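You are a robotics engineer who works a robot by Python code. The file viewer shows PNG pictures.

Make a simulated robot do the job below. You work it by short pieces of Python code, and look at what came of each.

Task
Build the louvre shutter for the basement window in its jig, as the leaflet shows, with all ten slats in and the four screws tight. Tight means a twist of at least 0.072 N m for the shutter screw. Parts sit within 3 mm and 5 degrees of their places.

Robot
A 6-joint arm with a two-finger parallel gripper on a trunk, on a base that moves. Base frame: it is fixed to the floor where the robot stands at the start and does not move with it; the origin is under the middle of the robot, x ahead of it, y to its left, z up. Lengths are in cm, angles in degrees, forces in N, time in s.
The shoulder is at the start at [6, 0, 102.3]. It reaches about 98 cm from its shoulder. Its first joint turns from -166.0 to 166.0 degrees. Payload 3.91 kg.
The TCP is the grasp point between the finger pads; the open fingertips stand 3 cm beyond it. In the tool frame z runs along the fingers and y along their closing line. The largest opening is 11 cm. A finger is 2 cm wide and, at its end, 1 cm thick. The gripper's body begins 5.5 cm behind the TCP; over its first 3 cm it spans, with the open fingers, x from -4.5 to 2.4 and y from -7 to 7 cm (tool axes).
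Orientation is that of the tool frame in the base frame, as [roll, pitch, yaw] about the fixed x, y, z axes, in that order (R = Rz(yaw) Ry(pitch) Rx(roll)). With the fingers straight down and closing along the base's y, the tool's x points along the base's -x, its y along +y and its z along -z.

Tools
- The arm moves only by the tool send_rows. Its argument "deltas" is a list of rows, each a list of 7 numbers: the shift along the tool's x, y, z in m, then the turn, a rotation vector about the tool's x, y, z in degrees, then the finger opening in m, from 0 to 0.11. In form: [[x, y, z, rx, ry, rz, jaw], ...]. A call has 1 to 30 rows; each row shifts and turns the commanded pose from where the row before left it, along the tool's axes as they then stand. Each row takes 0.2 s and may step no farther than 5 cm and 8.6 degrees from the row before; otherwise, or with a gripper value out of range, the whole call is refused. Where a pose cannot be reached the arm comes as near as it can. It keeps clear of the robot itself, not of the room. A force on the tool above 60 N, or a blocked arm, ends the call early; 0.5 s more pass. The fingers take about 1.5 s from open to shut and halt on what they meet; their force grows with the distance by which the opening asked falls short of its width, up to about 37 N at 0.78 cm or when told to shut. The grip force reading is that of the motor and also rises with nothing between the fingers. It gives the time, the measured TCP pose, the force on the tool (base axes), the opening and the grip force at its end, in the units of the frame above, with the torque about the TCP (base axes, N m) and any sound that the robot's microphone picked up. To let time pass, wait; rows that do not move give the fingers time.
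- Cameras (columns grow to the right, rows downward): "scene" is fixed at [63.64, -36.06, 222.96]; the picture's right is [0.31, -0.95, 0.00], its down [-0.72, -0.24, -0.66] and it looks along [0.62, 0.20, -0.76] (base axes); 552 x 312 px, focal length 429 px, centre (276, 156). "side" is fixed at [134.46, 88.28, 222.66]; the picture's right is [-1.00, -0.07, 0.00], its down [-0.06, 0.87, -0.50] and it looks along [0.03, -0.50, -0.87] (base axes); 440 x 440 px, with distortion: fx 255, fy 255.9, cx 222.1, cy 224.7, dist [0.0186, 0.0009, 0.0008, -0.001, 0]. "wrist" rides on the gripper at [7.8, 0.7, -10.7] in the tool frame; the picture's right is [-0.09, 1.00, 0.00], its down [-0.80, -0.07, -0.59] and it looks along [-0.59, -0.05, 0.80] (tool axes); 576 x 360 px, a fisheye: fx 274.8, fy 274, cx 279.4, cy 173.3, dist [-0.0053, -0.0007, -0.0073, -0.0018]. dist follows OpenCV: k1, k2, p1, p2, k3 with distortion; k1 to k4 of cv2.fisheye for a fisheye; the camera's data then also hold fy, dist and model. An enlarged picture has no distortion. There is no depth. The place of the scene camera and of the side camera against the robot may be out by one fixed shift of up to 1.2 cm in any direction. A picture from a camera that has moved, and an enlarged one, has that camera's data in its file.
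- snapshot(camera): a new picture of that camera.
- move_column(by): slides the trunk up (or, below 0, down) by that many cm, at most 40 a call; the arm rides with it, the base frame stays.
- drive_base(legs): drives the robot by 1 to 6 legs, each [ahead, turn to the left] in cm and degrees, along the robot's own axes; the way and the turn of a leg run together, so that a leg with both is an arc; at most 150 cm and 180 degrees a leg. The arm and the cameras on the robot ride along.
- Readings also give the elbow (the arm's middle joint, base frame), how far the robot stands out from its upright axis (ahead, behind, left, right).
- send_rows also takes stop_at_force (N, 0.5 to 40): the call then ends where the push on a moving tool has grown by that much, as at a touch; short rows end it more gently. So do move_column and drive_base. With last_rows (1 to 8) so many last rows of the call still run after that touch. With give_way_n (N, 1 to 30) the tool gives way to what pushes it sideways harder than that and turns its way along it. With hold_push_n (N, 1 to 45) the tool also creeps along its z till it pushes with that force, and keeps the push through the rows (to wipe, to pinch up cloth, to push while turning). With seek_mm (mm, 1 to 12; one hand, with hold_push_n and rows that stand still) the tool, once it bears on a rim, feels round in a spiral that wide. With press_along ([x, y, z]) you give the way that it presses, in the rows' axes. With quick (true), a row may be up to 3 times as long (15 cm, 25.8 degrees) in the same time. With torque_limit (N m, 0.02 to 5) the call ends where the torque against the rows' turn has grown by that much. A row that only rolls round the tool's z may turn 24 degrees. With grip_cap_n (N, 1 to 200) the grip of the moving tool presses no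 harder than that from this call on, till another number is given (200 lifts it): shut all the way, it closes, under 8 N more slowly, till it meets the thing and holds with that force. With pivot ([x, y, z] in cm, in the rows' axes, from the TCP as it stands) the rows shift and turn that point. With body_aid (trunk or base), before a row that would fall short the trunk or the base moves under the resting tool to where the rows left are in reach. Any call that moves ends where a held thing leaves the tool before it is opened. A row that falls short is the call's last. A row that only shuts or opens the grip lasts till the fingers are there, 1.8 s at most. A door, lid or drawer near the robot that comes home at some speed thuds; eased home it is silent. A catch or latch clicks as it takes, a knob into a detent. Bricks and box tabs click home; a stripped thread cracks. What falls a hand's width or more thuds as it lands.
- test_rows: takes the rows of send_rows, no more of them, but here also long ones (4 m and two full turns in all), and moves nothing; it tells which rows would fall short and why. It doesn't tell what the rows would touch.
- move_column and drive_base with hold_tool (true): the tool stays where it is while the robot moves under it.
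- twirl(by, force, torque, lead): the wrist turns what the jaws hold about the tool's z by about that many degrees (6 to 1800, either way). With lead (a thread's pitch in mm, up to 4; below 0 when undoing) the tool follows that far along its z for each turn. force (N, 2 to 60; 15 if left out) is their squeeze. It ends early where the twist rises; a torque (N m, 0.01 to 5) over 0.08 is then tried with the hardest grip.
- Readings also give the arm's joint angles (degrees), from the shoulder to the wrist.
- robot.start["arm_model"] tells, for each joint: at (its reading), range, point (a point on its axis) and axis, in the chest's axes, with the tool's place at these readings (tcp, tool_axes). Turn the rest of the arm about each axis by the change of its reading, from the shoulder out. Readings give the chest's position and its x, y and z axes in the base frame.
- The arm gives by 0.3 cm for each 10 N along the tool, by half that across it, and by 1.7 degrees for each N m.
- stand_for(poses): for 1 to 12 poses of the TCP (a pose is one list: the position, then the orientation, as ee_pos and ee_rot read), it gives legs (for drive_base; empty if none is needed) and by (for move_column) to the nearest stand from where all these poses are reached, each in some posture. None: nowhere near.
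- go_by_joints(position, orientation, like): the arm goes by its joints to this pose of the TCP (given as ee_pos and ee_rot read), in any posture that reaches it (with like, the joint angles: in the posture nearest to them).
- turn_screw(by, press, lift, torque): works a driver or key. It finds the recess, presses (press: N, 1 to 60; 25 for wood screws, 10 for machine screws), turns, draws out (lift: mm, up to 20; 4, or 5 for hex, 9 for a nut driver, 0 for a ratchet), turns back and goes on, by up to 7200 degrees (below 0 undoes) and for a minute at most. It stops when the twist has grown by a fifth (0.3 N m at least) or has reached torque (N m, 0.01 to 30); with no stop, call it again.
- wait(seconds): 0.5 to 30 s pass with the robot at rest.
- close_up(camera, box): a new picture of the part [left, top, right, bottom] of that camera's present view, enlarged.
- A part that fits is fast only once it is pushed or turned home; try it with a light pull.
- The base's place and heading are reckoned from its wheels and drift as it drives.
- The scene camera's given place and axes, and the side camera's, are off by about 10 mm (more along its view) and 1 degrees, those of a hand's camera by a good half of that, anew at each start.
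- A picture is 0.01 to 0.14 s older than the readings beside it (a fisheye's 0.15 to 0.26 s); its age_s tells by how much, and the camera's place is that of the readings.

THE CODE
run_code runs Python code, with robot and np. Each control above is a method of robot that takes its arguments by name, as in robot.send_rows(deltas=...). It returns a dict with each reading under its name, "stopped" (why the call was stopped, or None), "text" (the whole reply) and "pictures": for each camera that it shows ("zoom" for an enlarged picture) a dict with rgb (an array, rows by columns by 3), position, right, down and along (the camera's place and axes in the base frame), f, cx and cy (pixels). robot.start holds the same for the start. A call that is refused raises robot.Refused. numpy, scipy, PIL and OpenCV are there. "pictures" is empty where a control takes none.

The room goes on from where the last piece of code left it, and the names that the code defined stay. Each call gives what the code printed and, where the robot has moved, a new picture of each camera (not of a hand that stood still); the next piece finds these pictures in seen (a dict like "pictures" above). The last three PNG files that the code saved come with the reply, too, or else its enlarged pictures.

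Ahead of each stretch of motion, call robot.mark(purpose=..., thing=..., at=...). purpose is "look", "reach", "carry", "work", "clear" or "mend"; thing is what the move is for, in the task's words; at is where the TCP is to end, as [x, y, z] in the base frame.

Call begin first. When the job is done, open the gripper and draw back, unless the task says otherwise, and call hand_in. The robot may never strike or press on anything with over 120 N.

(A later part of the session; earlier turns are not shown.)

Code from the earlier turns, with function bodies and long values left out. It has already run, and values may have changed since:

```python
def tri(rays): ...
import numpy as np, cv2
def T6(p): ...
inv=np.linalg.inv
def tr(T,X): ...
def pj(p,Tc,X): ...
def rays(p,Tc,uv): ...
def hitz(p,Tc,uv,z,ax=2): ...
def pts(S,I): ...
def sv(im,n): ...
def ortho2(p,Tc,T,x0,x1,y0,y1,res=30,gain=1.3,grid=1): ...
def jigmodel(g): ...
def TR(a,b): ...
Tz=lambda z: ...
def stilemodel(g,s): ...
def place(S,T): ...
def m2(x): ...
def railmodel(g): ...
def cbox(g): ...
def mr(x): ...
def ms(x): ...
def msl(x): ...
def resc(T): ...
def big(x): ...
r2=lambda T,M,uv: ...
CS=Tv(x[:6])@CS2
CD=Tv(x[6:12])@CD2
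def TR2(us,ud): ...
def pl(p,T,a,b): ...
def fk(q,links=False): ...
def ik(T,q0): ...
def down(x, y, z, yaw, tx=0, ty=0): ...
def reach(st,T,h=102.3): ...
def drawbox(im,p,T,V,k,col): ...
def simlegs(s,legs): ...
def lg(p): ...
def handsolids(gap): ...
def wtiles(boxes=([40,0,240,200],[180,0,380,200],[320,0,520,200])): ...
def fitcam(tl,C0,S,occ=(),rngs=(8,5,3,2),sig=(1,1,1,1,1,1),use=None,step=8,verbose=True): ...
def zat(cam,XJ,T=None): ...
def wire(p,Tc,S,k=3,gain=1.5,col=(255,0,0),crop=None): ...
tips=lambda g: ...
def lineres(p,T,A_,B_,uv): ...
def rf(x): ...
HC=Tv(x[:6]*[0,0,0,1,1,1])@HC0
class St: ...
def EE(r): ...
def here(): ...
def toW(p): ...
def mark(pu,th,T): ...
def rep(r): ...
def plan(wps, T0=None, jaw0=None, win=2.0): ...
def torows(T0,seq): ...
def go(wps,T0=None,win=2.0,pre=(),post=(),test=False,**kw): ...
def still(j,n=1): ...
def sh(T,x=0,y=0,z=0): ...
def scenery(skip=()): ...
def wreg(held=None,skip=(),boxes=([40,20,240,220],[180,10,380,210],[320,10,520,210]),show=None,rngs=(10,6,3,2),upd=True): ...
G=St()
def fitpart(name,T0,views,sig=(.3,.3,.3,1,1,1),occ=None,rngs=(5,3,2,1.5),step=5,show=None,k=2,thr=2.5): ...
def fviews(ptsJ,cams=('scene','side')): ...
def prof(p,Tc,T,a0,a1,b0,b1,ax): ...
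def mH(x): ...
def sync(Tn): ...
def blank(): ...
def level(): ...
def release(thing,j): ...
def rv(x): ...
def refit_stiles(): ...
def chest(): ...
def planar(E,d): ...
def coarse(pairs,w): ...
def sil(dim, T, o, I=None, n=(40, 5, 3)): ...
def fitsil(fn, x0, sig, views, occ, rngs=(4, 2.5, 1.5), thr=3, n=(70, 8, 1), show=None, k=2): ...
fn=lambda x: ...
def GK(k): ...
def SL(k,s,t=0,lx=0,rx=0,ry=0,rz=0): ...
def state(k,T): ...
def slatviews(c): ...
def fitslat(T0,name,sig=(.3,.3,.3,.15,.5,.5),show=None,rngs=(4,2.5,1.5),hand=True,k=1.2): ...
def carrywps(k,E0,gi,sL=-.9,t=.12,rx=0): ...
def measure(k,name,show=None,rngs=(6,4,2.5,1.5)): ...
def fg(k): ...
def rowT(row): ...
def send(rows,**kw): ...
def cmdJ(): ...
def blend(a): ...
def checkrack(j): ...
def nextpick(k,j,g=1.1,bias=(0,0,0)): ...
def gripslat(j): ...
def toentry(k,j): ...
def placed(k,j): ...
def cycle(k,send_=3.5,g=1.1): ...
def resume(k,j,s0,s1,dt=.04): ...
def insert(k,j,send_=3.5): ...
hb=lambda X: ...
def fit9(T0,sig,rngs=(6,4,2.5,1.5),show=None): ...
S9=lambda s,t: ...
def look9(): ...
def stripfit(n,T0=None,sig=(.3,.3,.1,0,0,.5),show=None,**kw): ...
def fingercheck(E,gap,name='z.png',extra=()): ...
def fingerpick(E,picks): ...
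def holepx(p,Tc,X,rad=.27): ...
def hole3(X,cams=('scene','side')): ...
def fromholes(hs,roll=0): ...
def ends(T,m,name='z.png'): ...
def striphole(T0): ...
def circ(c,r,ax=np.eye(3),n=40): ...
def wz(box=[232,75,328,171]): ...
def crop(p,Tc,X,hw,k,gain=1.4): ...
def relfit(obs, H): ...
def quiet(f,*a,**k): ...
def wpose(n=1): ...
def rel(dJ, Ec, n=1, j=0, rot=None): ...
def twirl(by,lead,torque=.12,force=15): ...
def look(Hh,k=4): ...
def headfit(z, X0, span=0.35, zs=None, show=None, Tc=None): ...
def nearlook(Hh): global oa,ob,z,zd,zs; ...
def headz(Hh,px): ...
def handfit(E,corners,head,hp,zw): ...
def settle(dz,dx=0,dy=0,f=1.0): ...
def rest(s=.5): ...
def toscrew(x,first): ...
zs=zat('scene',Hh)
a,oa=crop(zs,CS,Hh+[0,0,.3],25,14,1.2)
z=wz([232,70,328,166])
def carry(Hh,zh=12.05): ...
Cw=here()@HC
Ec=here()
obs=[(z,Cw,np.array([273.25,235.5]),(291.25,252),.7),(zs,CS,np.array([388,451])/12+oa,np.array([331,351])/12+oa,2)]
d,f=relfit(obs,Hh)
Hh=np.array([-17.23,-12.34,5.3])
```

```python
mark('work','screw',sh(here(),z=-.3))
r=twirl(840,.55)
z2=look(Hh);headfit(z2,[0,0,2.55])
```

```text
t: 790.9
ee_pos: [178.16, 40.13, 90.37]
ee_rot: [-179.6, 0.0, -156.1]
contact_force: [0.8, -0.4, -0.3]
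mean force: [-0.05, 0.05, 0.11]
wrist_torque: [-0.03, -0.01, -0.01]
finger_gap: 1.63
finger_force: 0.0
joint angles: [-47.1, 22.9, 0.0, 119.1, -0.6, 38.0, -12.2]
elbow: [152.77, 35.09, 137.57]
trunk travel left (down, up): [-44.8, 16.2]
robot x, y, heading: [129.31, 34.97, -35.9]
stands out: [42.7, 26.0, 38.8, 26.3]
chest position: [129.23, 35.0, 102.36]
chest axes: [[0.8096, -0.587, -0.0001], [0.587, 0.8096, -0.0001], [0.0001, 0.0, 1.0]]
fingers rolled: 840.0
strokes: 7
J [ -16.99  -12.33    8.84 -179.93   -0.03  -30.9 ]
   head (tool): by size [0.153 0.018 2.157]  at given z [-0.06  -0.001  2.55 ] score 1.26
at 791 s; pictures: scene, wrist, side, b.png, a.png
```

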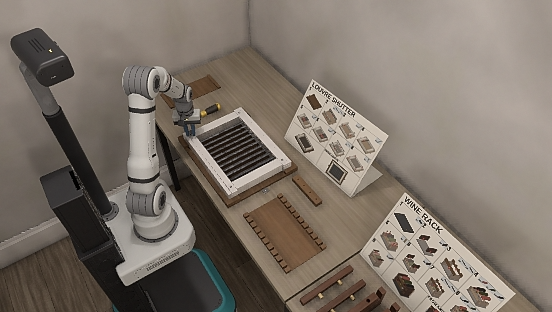

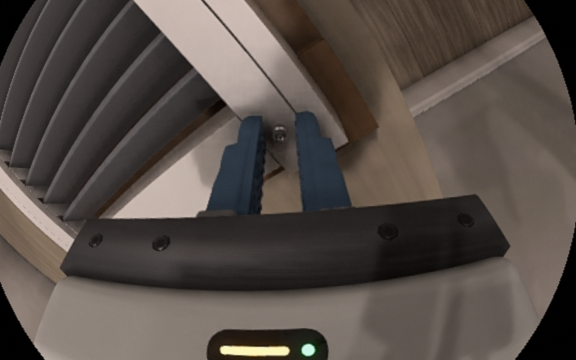

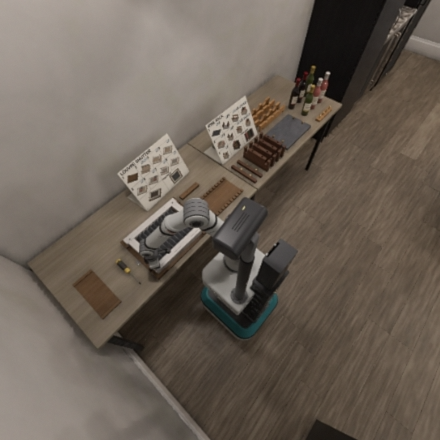

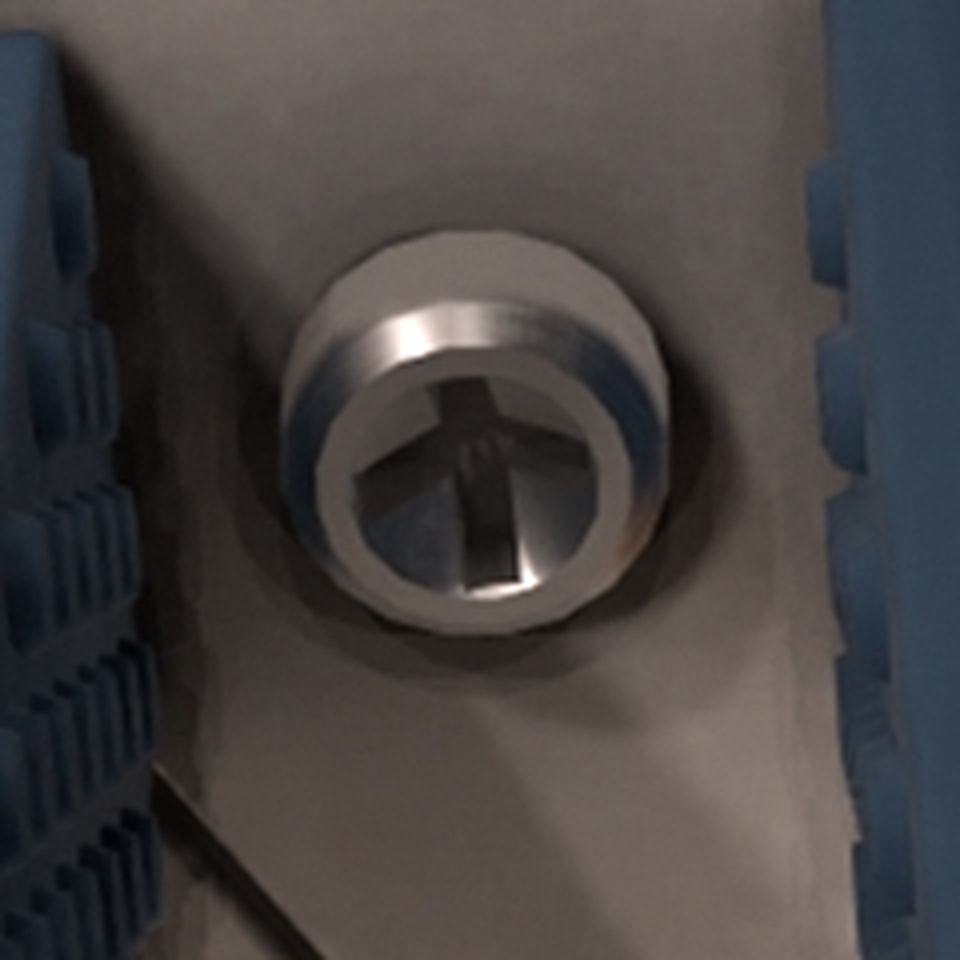

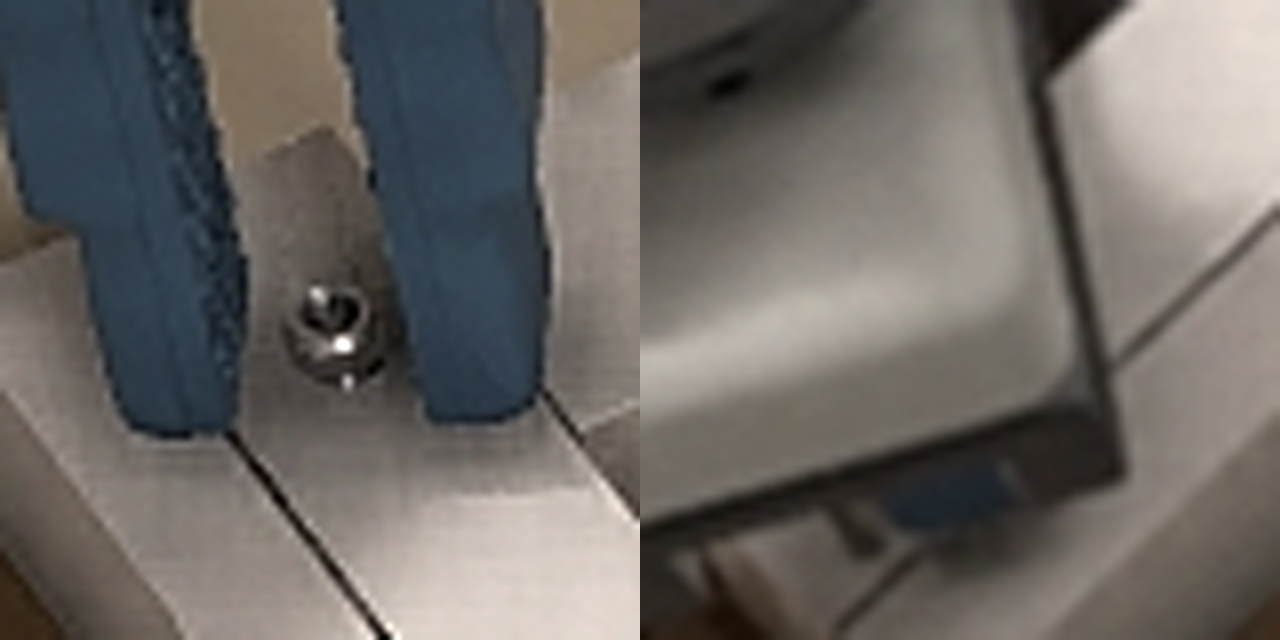

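```python
headz(np.array([-17.21,-12.34,5.3]),(332,330))
r=twirl(840,.45)
z2=look(Hh);headfit(z2,[0,0,2.65])
```

```text
head centre [-17.186 -12.268   5.68 ] gap 0.21
t: 855.0
ee_pos: [178.16, 40.19, 90.26]
ee_rot: [-179.8, 0.2, -124.9]
contact_force: [0.1, -0.2, 1.3]
mean force: [0.02, -0.1, 0.57]
wrist_torque: [0.02, 0.0, 0.0]
finger_gap: 1.59
finger_force: 0.1
joint angles: [-47.0, 22.8, 0.0, 119.2, 0.0, 37.7, -44.1]
elbow: [152.77, 35.09, 137.57]
trunk travel left (down, up): [-44.8, 16.2]
robot x, y, heading: [129.31, 34.97, -35.9]
stands out: [42.5, 26.0, 38.8, 26.3]
chest position: [129.23, 35.0, 102.36]
chest axes: [[0.8096, -0.587, -0.0001], [0.587, 0.8096, -0.0001], [0.0001, 0.0, 1.0]]
fingers rolled: 656.0
strokes: 9
stopped: the twist at the wrist rose to the torque asked for
J [-17.04 -12.37   8.73 179.9    0.34   0.3 ]
   head (tool): by size [0.274 0.042 2.212]  at given z [0.042 0.021 2.65 ] score 1.37
at 855 s; pictures: scene, wrist, side, b.png, a.png
```

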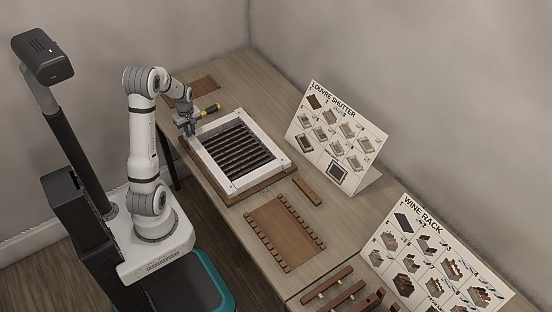

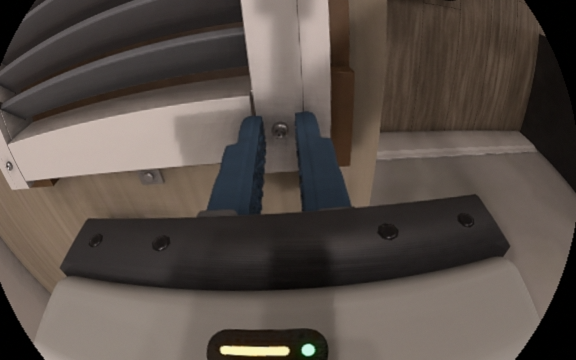

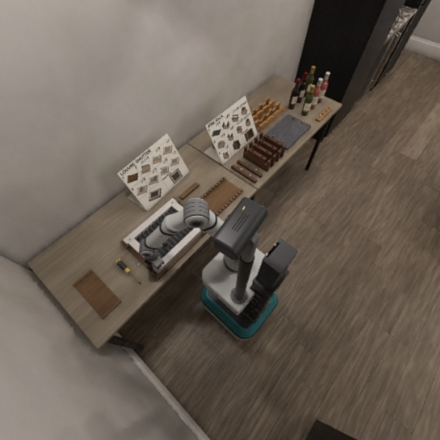

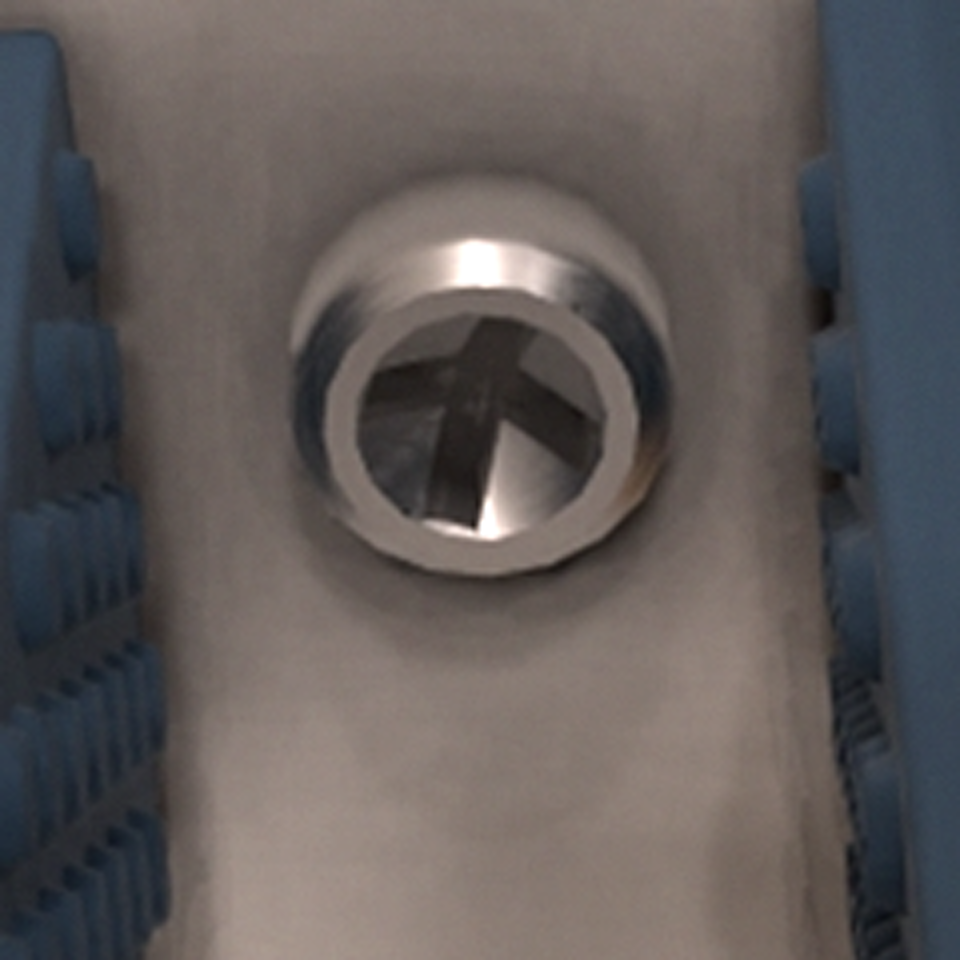

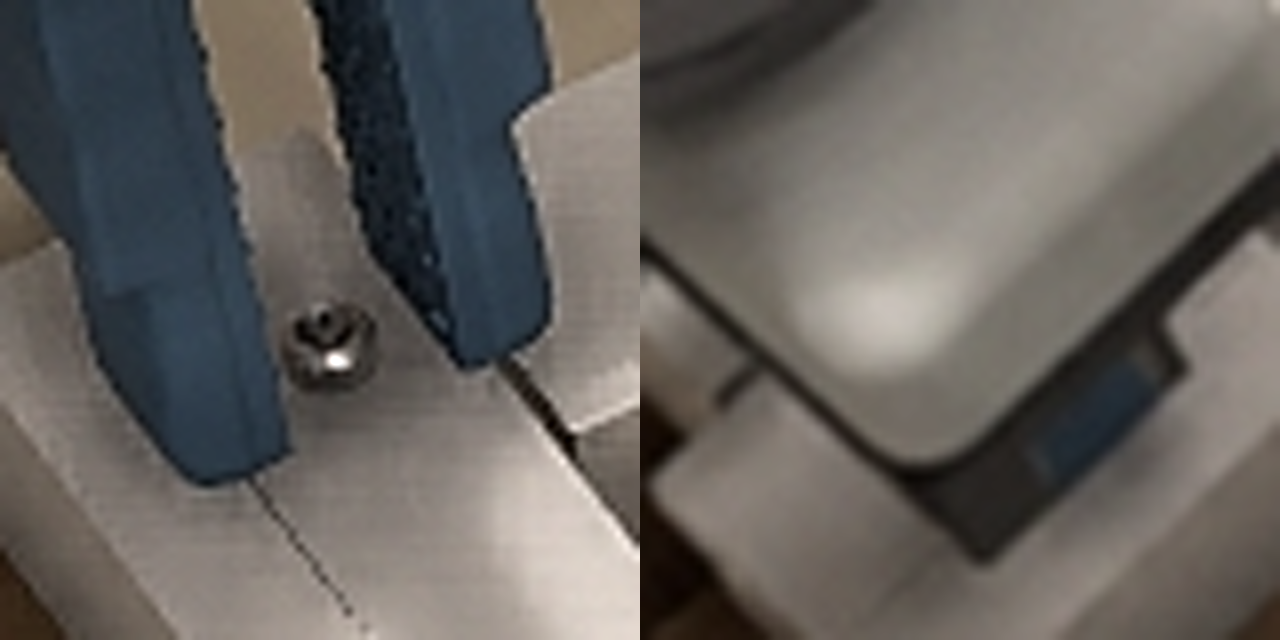

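```python
headz(np.array([-17.21,-12.34,5.3]),(329,346))
r=send(still(0))
r=send([[0,0,0,0,0,4,0]]*30,torque_limit=.12)
z2=look(Hh)
```

```text
head centre [-17.204 -12.322   5.486] gap 0.01
t 855.8 J [-17.05 -12.37   8.75 179.9    0.34   0.3 ] F [ 0.1 -1.   1.6] M [-0.04  0.01  0.02] gap 0.77 37.1 q [-47, 23, 0, 119, 0, 38, -44] cz 102.36 {'mean force': [-0.03, 0.42, 1.0]}
   reading-cmd (tool) [-0.01  0.01 -0.02 -0.    0.    0.  ]
t 859.7 J [-17.04 -12.33   8.73 179.92   0.13 -56.3 ] F [ 0.8 -0.4  1.3] M [-0.05 -0.01 -0.02] gap 0.78 37.5 q [-47, 23, 0, 119, 0, 38, 13] cz 102.36 {'stopped': 'stopped in row 15: the torque grew by the amount asked; the commanded pose is now the measured one'}
   reading-cmd (tool) [ 0.  0.  0. -0. -0. -0.]
at 860 s; pictures: scene, wrist, side, b.png, a.png
```

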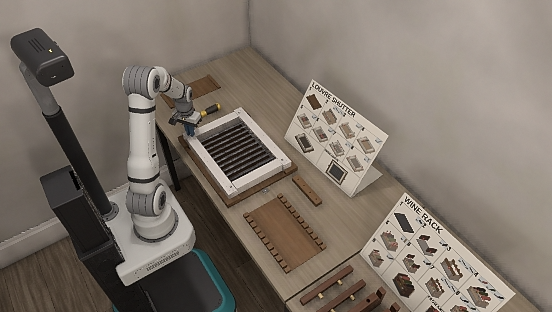

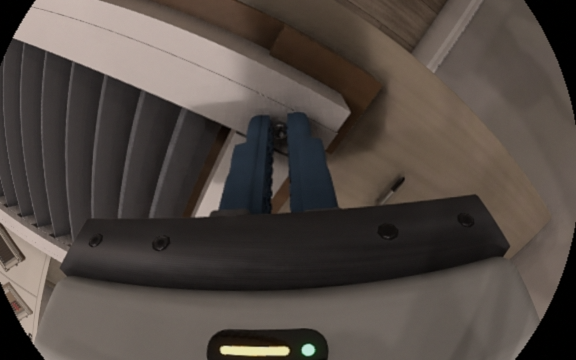

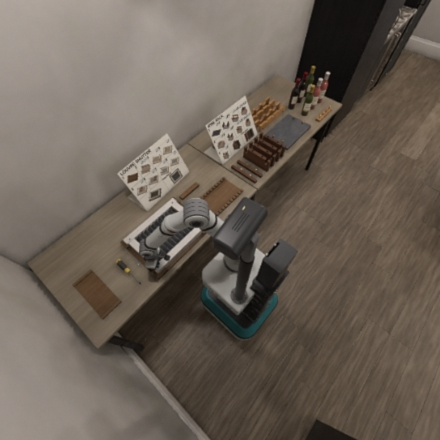

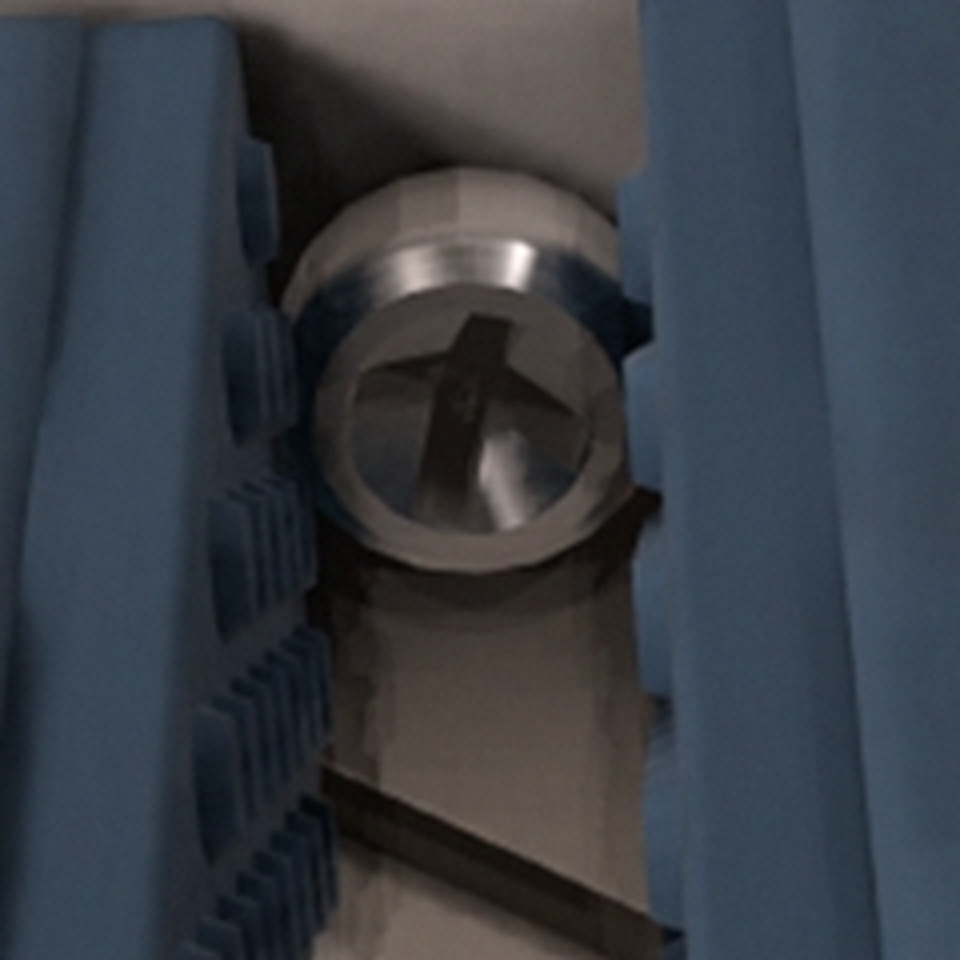

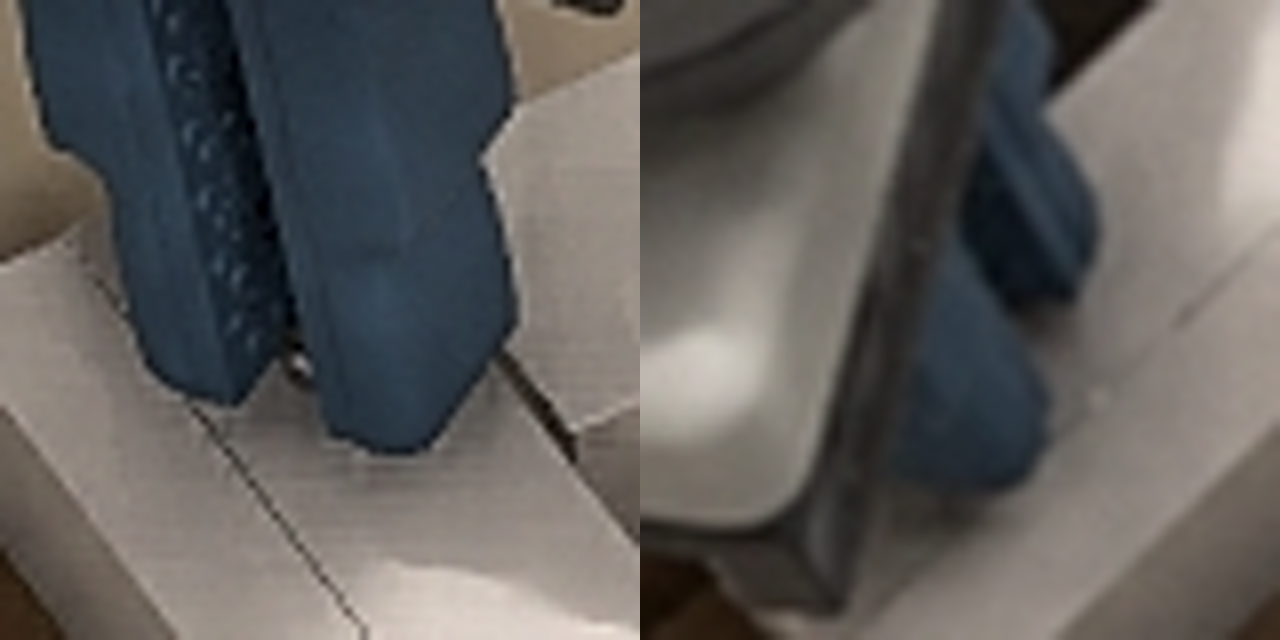

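```python
r=send([[0,0,0,0,0,3,0]]*15,torque_limit=.14)
print(r['text'])
z2=look(Hh)
```

```text
t 865.1 J [ -17.01  -12.38    8.94  179.82    0.18 -100.6 ] F [2.1 2.8 0.4] M [0.04 0.   0.1 ] gap 0.77 36.7 q [-47, 23, 0, 119, -1, 38, 58] cz 102.36 {}
   reading-cmd (tool) [ 0.05 -0.04 -0.21 -0.03 -0.15 -0.7 ]
t: 865.1
ee_pos: [178.13, 40.17, 90.47]
ee_rot: [179.9, 0.5, 134.2]
contact_force: [1.1, -3.3, 0.4]
wrist_torque: [-0.02, -0.03, 0.1]
finger_gap: 0.77
finger_force: 36.7
joint angles: [-47.2, 22.8, 0.0, 119.2, -0.8, 37.8, 57.8]
elbow: [152.77, 35.09, 137.67]
joints allow a turn about the tool's z of: [110.0, -230.0]
trunk travel left (down, up): [-44.8, 16.2]
robot x, y, heading: [129.31, 34.97, -35.9]
stands out: [42.4, 26.0, 38.8, 26.3]
chest position: [129.23, 34.97, 102.36]
chest axes: [[0.8096, -0.587, -0.0003], [0.587, 0.8096, 0.0002], [0.0001, -0.0003, 1.0]]
at 865 s; pictures: scene, wrist, side, b.png, a.png
```

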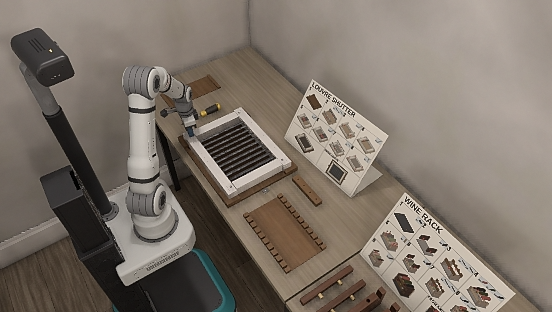

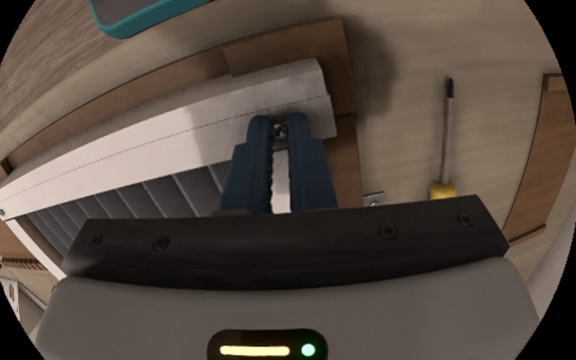

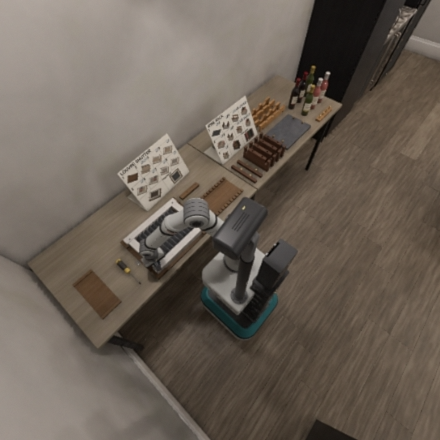

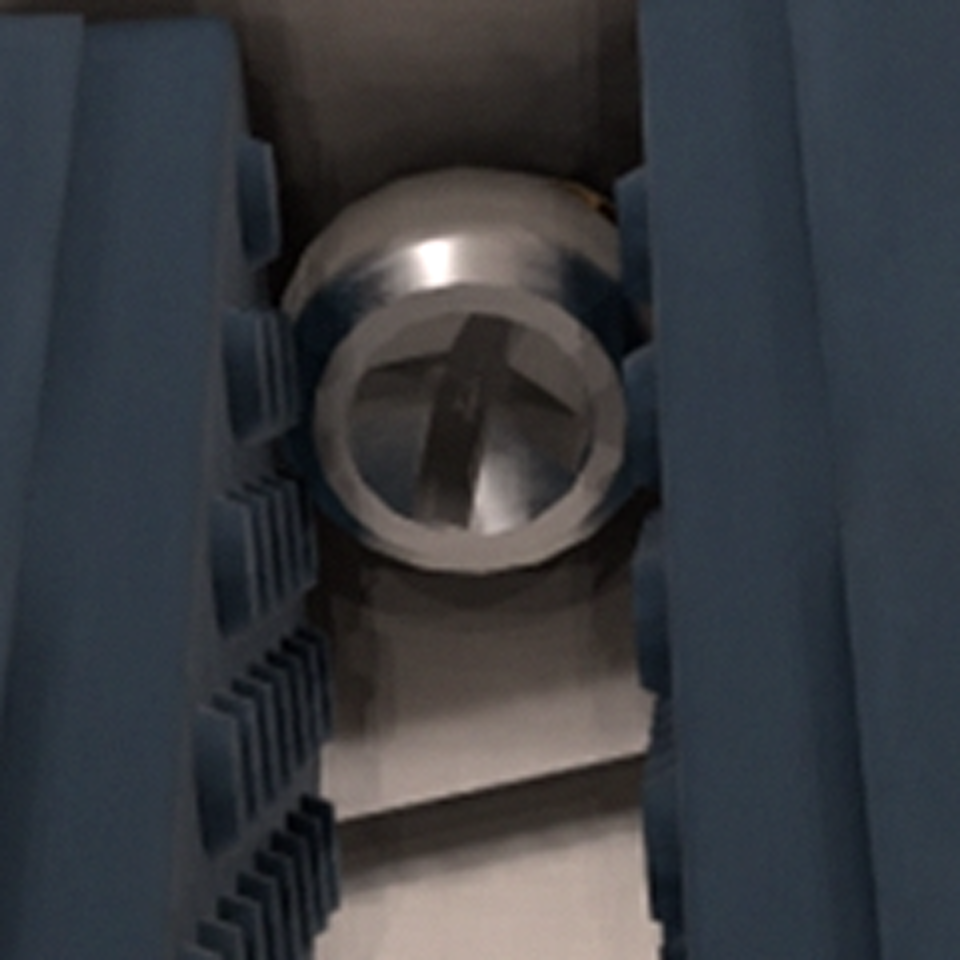

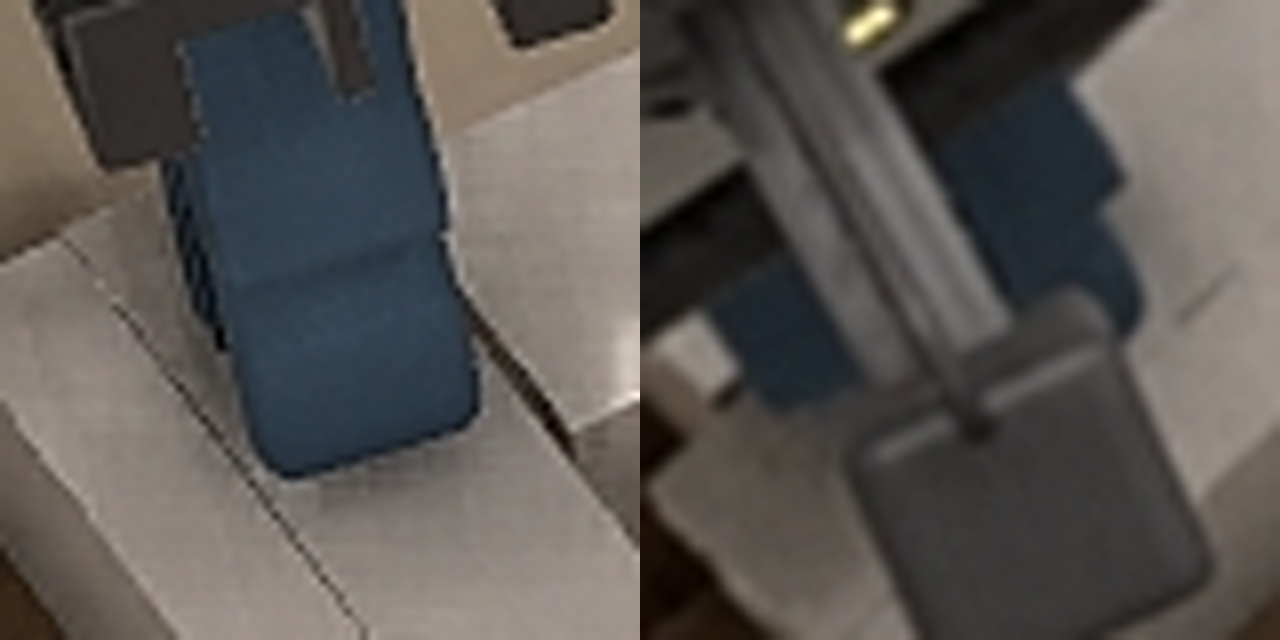

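```python
Ms=[];Fs=[]
for i in range(4):
    w=robot.wait(seconds=.5);Ms.append(w['wrist_torque']);Fs.append(w.get('mean force',w['contact_force']))
print(np.array(Ms)[:,2],np.mean(Ms,0).round(3),np.array(Fs),w['finger_gap'],w['ee_pos'],w['ee_rot'])
c=G.cmd;rep(w);G.cmd=c
```

```text
[0.06 0.06 0.05 0.05] [-0.053  0.005  0.055] [[ 0.16 -3.5   0.57]
 [ 0.37 -3.76  0.81]
 [ 0.69 -3.38  0.3 ]
 [ 0.64 -3.29  0.48]] 0.77 [178.13, 40.17, 90.47] [-179.8, 0.5, 134.0]
t 867.1 J [ -17.01  -12.38    8.94 -179.88    0.18 -100.8 ] F [2.7 2.9 1.2] M [-0.   -0.05  0.05] gap 0.77 37.3 q [-47, 23, 0, 119, -1, 38, 58] cz 102.36 {'mean force': [0.64, -3.29, 0.48]}
at 867 s; pictures: scene, wrist, side
```

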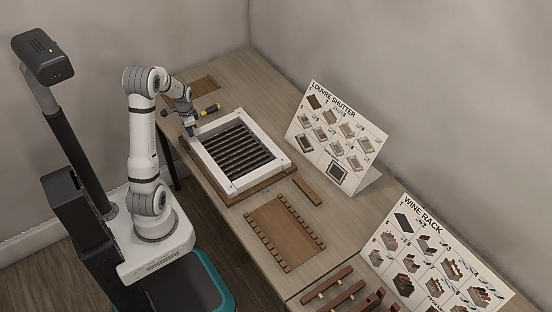

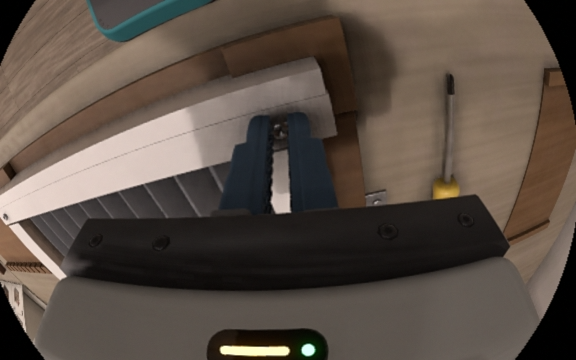

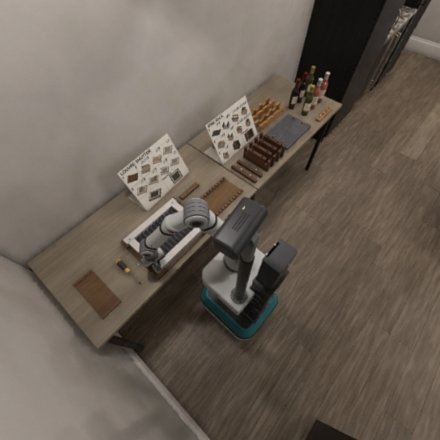

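```python
def parallax(side,name='a.png'):
    # height of the head's top over the frame top, from the wrist view and the stile's outer edge / lip edge
    E=here();C=E@HC;zw=wz([190,20,390,220]);zn=wz([232,70,328,166])
    Xf,Xz=headfit(zn,[0,0,2.3]);uv=pj(zn,HC,Xf);A=hitz(zn,C,uv,5.30);sl=(A[:2]-C[:2,3])/(C[2,3]-5.3)
    x0,y0=round(A[0])-4,round(A[1])-4
    im=ortho2(zw,C,T6([0,0,5.30,0,0,0]),x0,x0+8,y0,y0+8,res=120,gain=1.5,grid=.5)
    cv2.drawMarker(im,(int((A[0]-x0)*120),int((y0+8-A[1])*120)),(255,0,0),0,15,1);sv(im,name)
    print('apparent centre',A.round(3),'slope',sl.round(3),'origin',x0,y0+8);return im,A,sl,x0,y0+8
im,A,sl,x0,y1=parallax(-1)
```

```text
head (tool): by size [0.187 0.011 2.394]  at given z [0.236 0.015 2.3  ] score 1.3
apparent centre [-16.862 -11.913   5.3  ] slope [0.149 0.513] origin -21 -8
at 867 s; pictures: a.png
```

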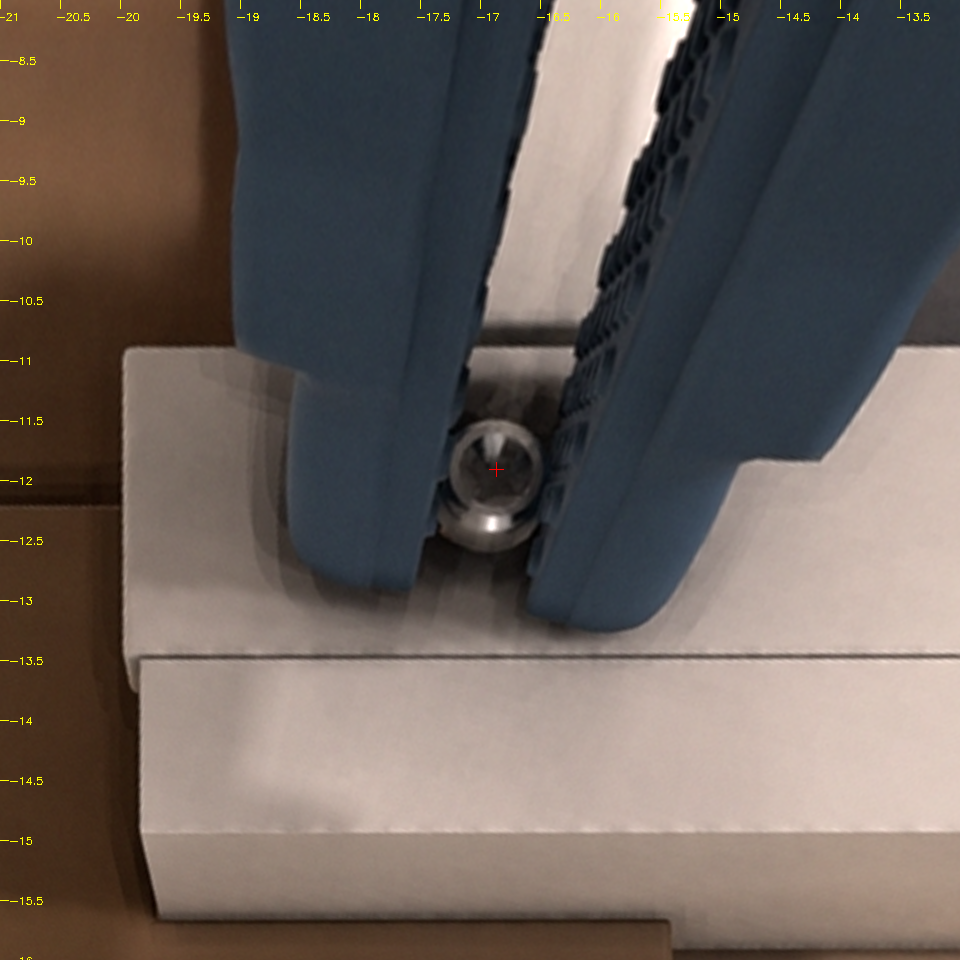

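```python
mark('clear','screw',sh(here(),z=1.8))
r=send(still(1.8))
Th=down(17.38,-12.27,9.7,-32);mark('reach','screw',sh(Th,z=-.85))
r=go([(sh(cmdJ(),z=2.0),2.0,1.1),(down(15.8,-12.27,10.9,-32),2.0,3.6),(Th,1.9,1.1)],post=still(1.9,2))
Hh=np.array([17.2,-12.337,5.3])
z2=look(Hh);headfit(z2,[0,0,3.4])
HL=np.array([-17.21,-12.33,5.3])
zs=zat('scene',HL);a,oa=crop(zs,CS,HL+[0,0,.3],25,14,1.2);zd=zat('side',HL);b,ob=crop(zd,CD,HL+[0,0,.3],14,25,1.2);sv(np.hstack([a,b]),'c.png');print(oa,ob)
```

```text
t 867.6 J [ -17.05  -12.43    8.82 -179.98    0.28 -100.9 ] F [-0.9 -0.9  0. ] M [-0.02  0.03 -0.01] gap 1.78 0.1 q [-47, 23, 0, 119, -1, 38, 58] cz 102.36 {'mean force': [-0.1, -2.18, 0.46]}
   reading-cmd (tool) [ 0.11 -0.01 -0.09  0.17 -0.25 -0.4 ]
t 871.3 J [ 17.29 -12.12   9.54 179.77   0.06 -32.1 ] F [-0.3  0.5  0.5] M [-0.02 -0.05 -0.02] gap 1.97 0.1 q [3, 7, 0, 142, 0, 31, -62] cz 102.36 {'mean force': [0.19, -0.54, 0.02]}
   reading-cmd (tool) [-0.24 -0.18 -0.06  0.07  0.01 -0.3 ]
   head (tool): by size [0.057 0.058 3.496]  at given z [0.105 0.062 3.4  ] score 1.19
(249, 127) (206, 204)
at 871 s; pictures: scene, wrist, side, b.png, a.png, c.png
```

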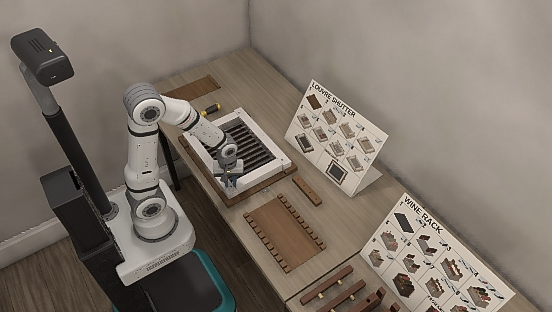

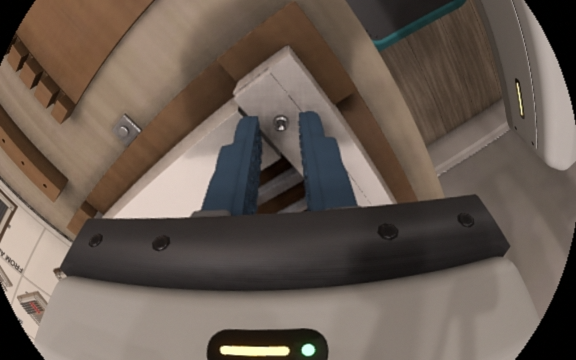

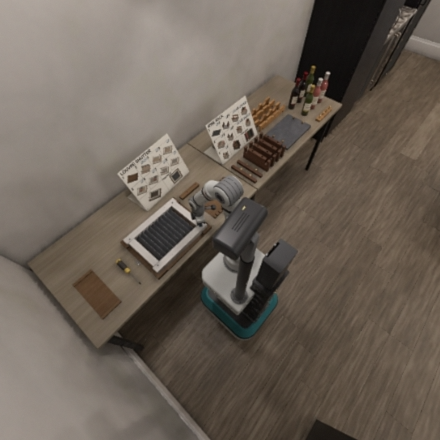

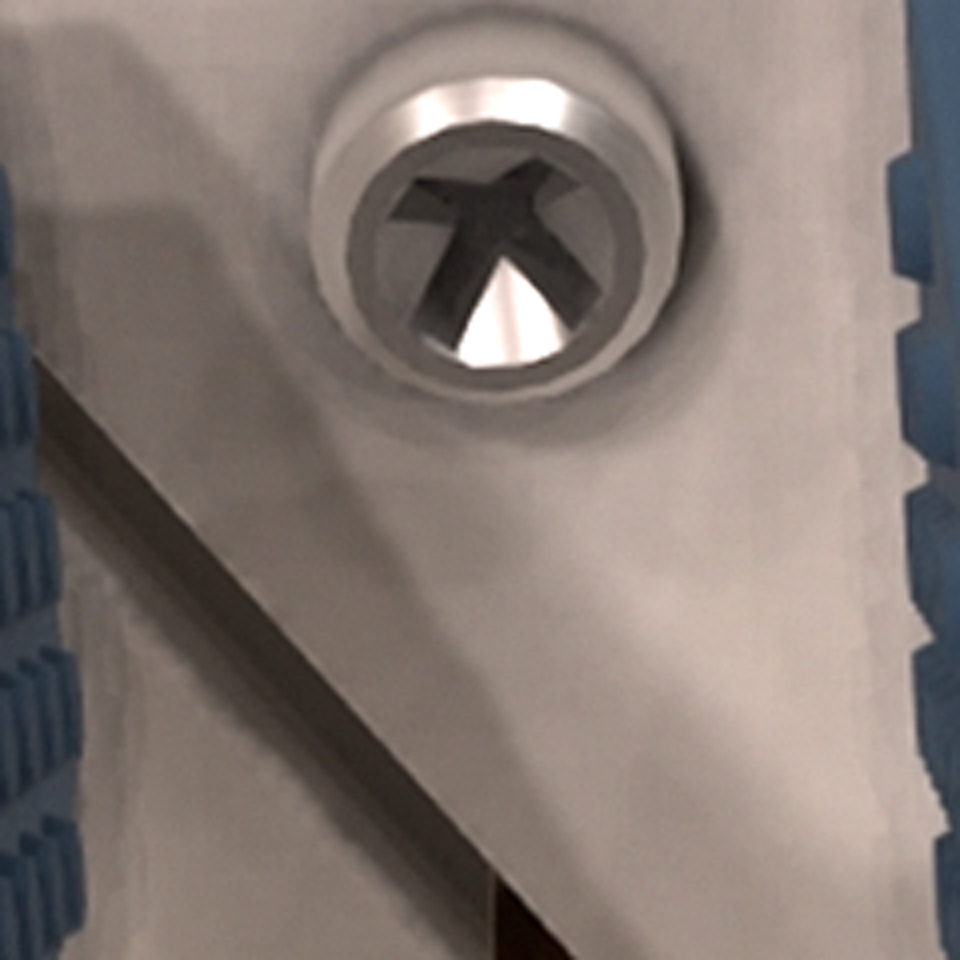

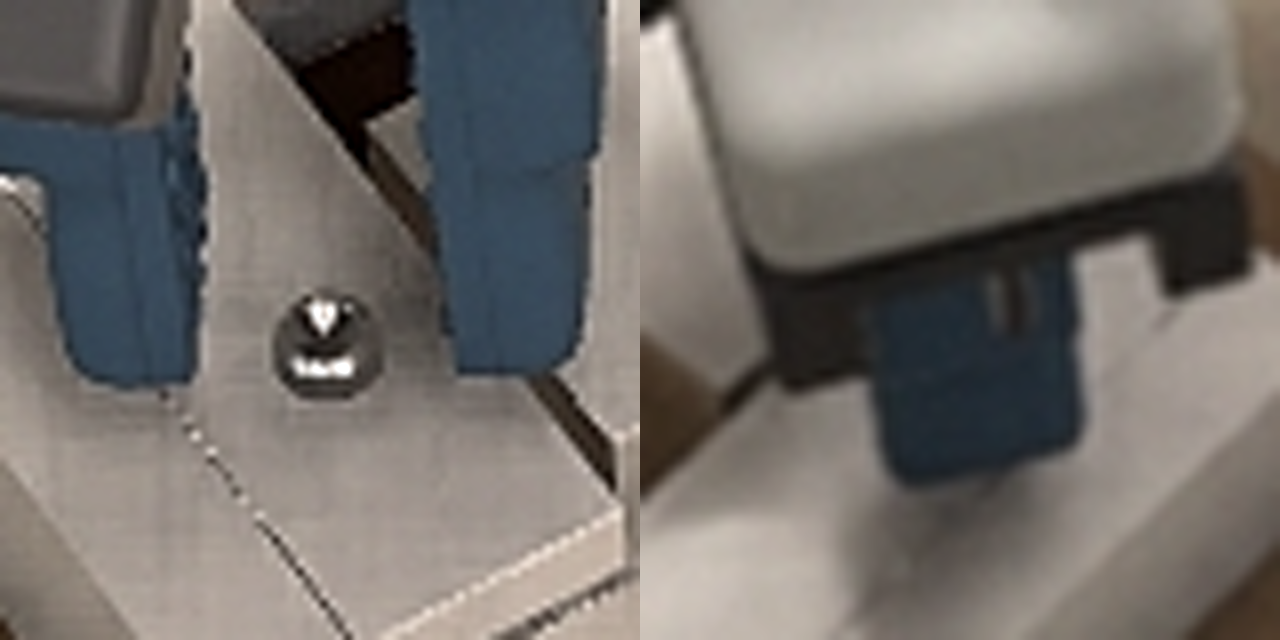

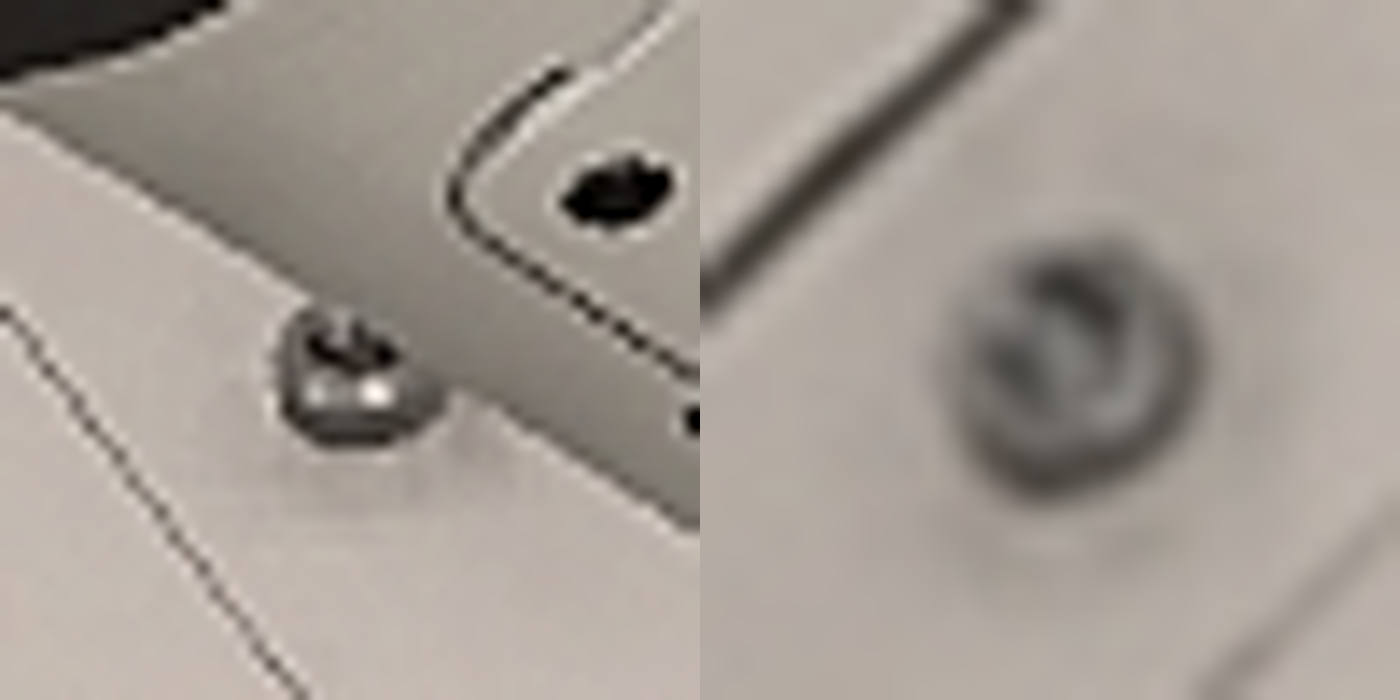

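```python
P4,e=tri([(CS[:3,3],rays(zs,CS,np.array([362,366])/14+oa)),(CD[:3,3],rays(zd,CD,np.array([378,366])/25+ob))]);print('head 4 centre',P4.round(3),np.round(e,3))
zs=zat('scene',Hh);a,oa=crop(zs,CS,Hh+[0,0,.5],40,8)
E=here();hp=np.array([170+496/4,280+255/4]);g=G.r['finger_gap']/2+.14
T=handfit(E,[([.95,g,3],(192,383)),([.95,-g,3],(458,375))],np.array([17.2,-12.337,5.71]),hp,z2)
ht=tr(inv(T),[17.2,-12.337,5.71]);print(ht)
if abs(ht[:2]).max()<.3 and 3.1<ht[2]<3.8:
    dz=(ht[2]-2.72)/3
    r=send([[ht[0]*.8/300,ht[1]*.8/300,dz/100,0,0,0,.017]]*3+still(1.7,2),stop_at_force=3)
    z2=look(Hh);headfit(z2,[0,0,2.7])
```

```text
head 4 centre [-17.206 -12.35    5.499] [0.012 0.012]
shift [-0.022 -0.172 -0.146] res [-1.58  0.24  1.17  0.13  0.23 -0.23] head in tool [-0.027  0.058  3.683] tips z [ 17.255 -12.3     6.393]
[-0.027  0.058  3.683]
t 872.8 J [ 17.25 -12.19   8.81 179.77   0.06 -32.1 ] F [ 0.6 -0.1  0.7] M [ 0.05 -0.02  0.02] gap 1.64 0.1 q [3, 9, 0, 142, 0, 29, -61] cz 102.36 {'stopped': "stopped in row 5: the force on the tool changed by as much as was asked; the commanded pose now lies on the row's line, as far along as the tool got", 'mean force': [-0.86, 1.31, 3.88]}
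   reading-cmd (tool) [ 0.  0.  0.  0.  0. -0.]
   head (tool): by size [0.168 0.129 2.649]  at given z [0.142 0.128 2.7  ] score 1.03
at 873 s; pictures: scene, wrist, side, b.png, a.png
```

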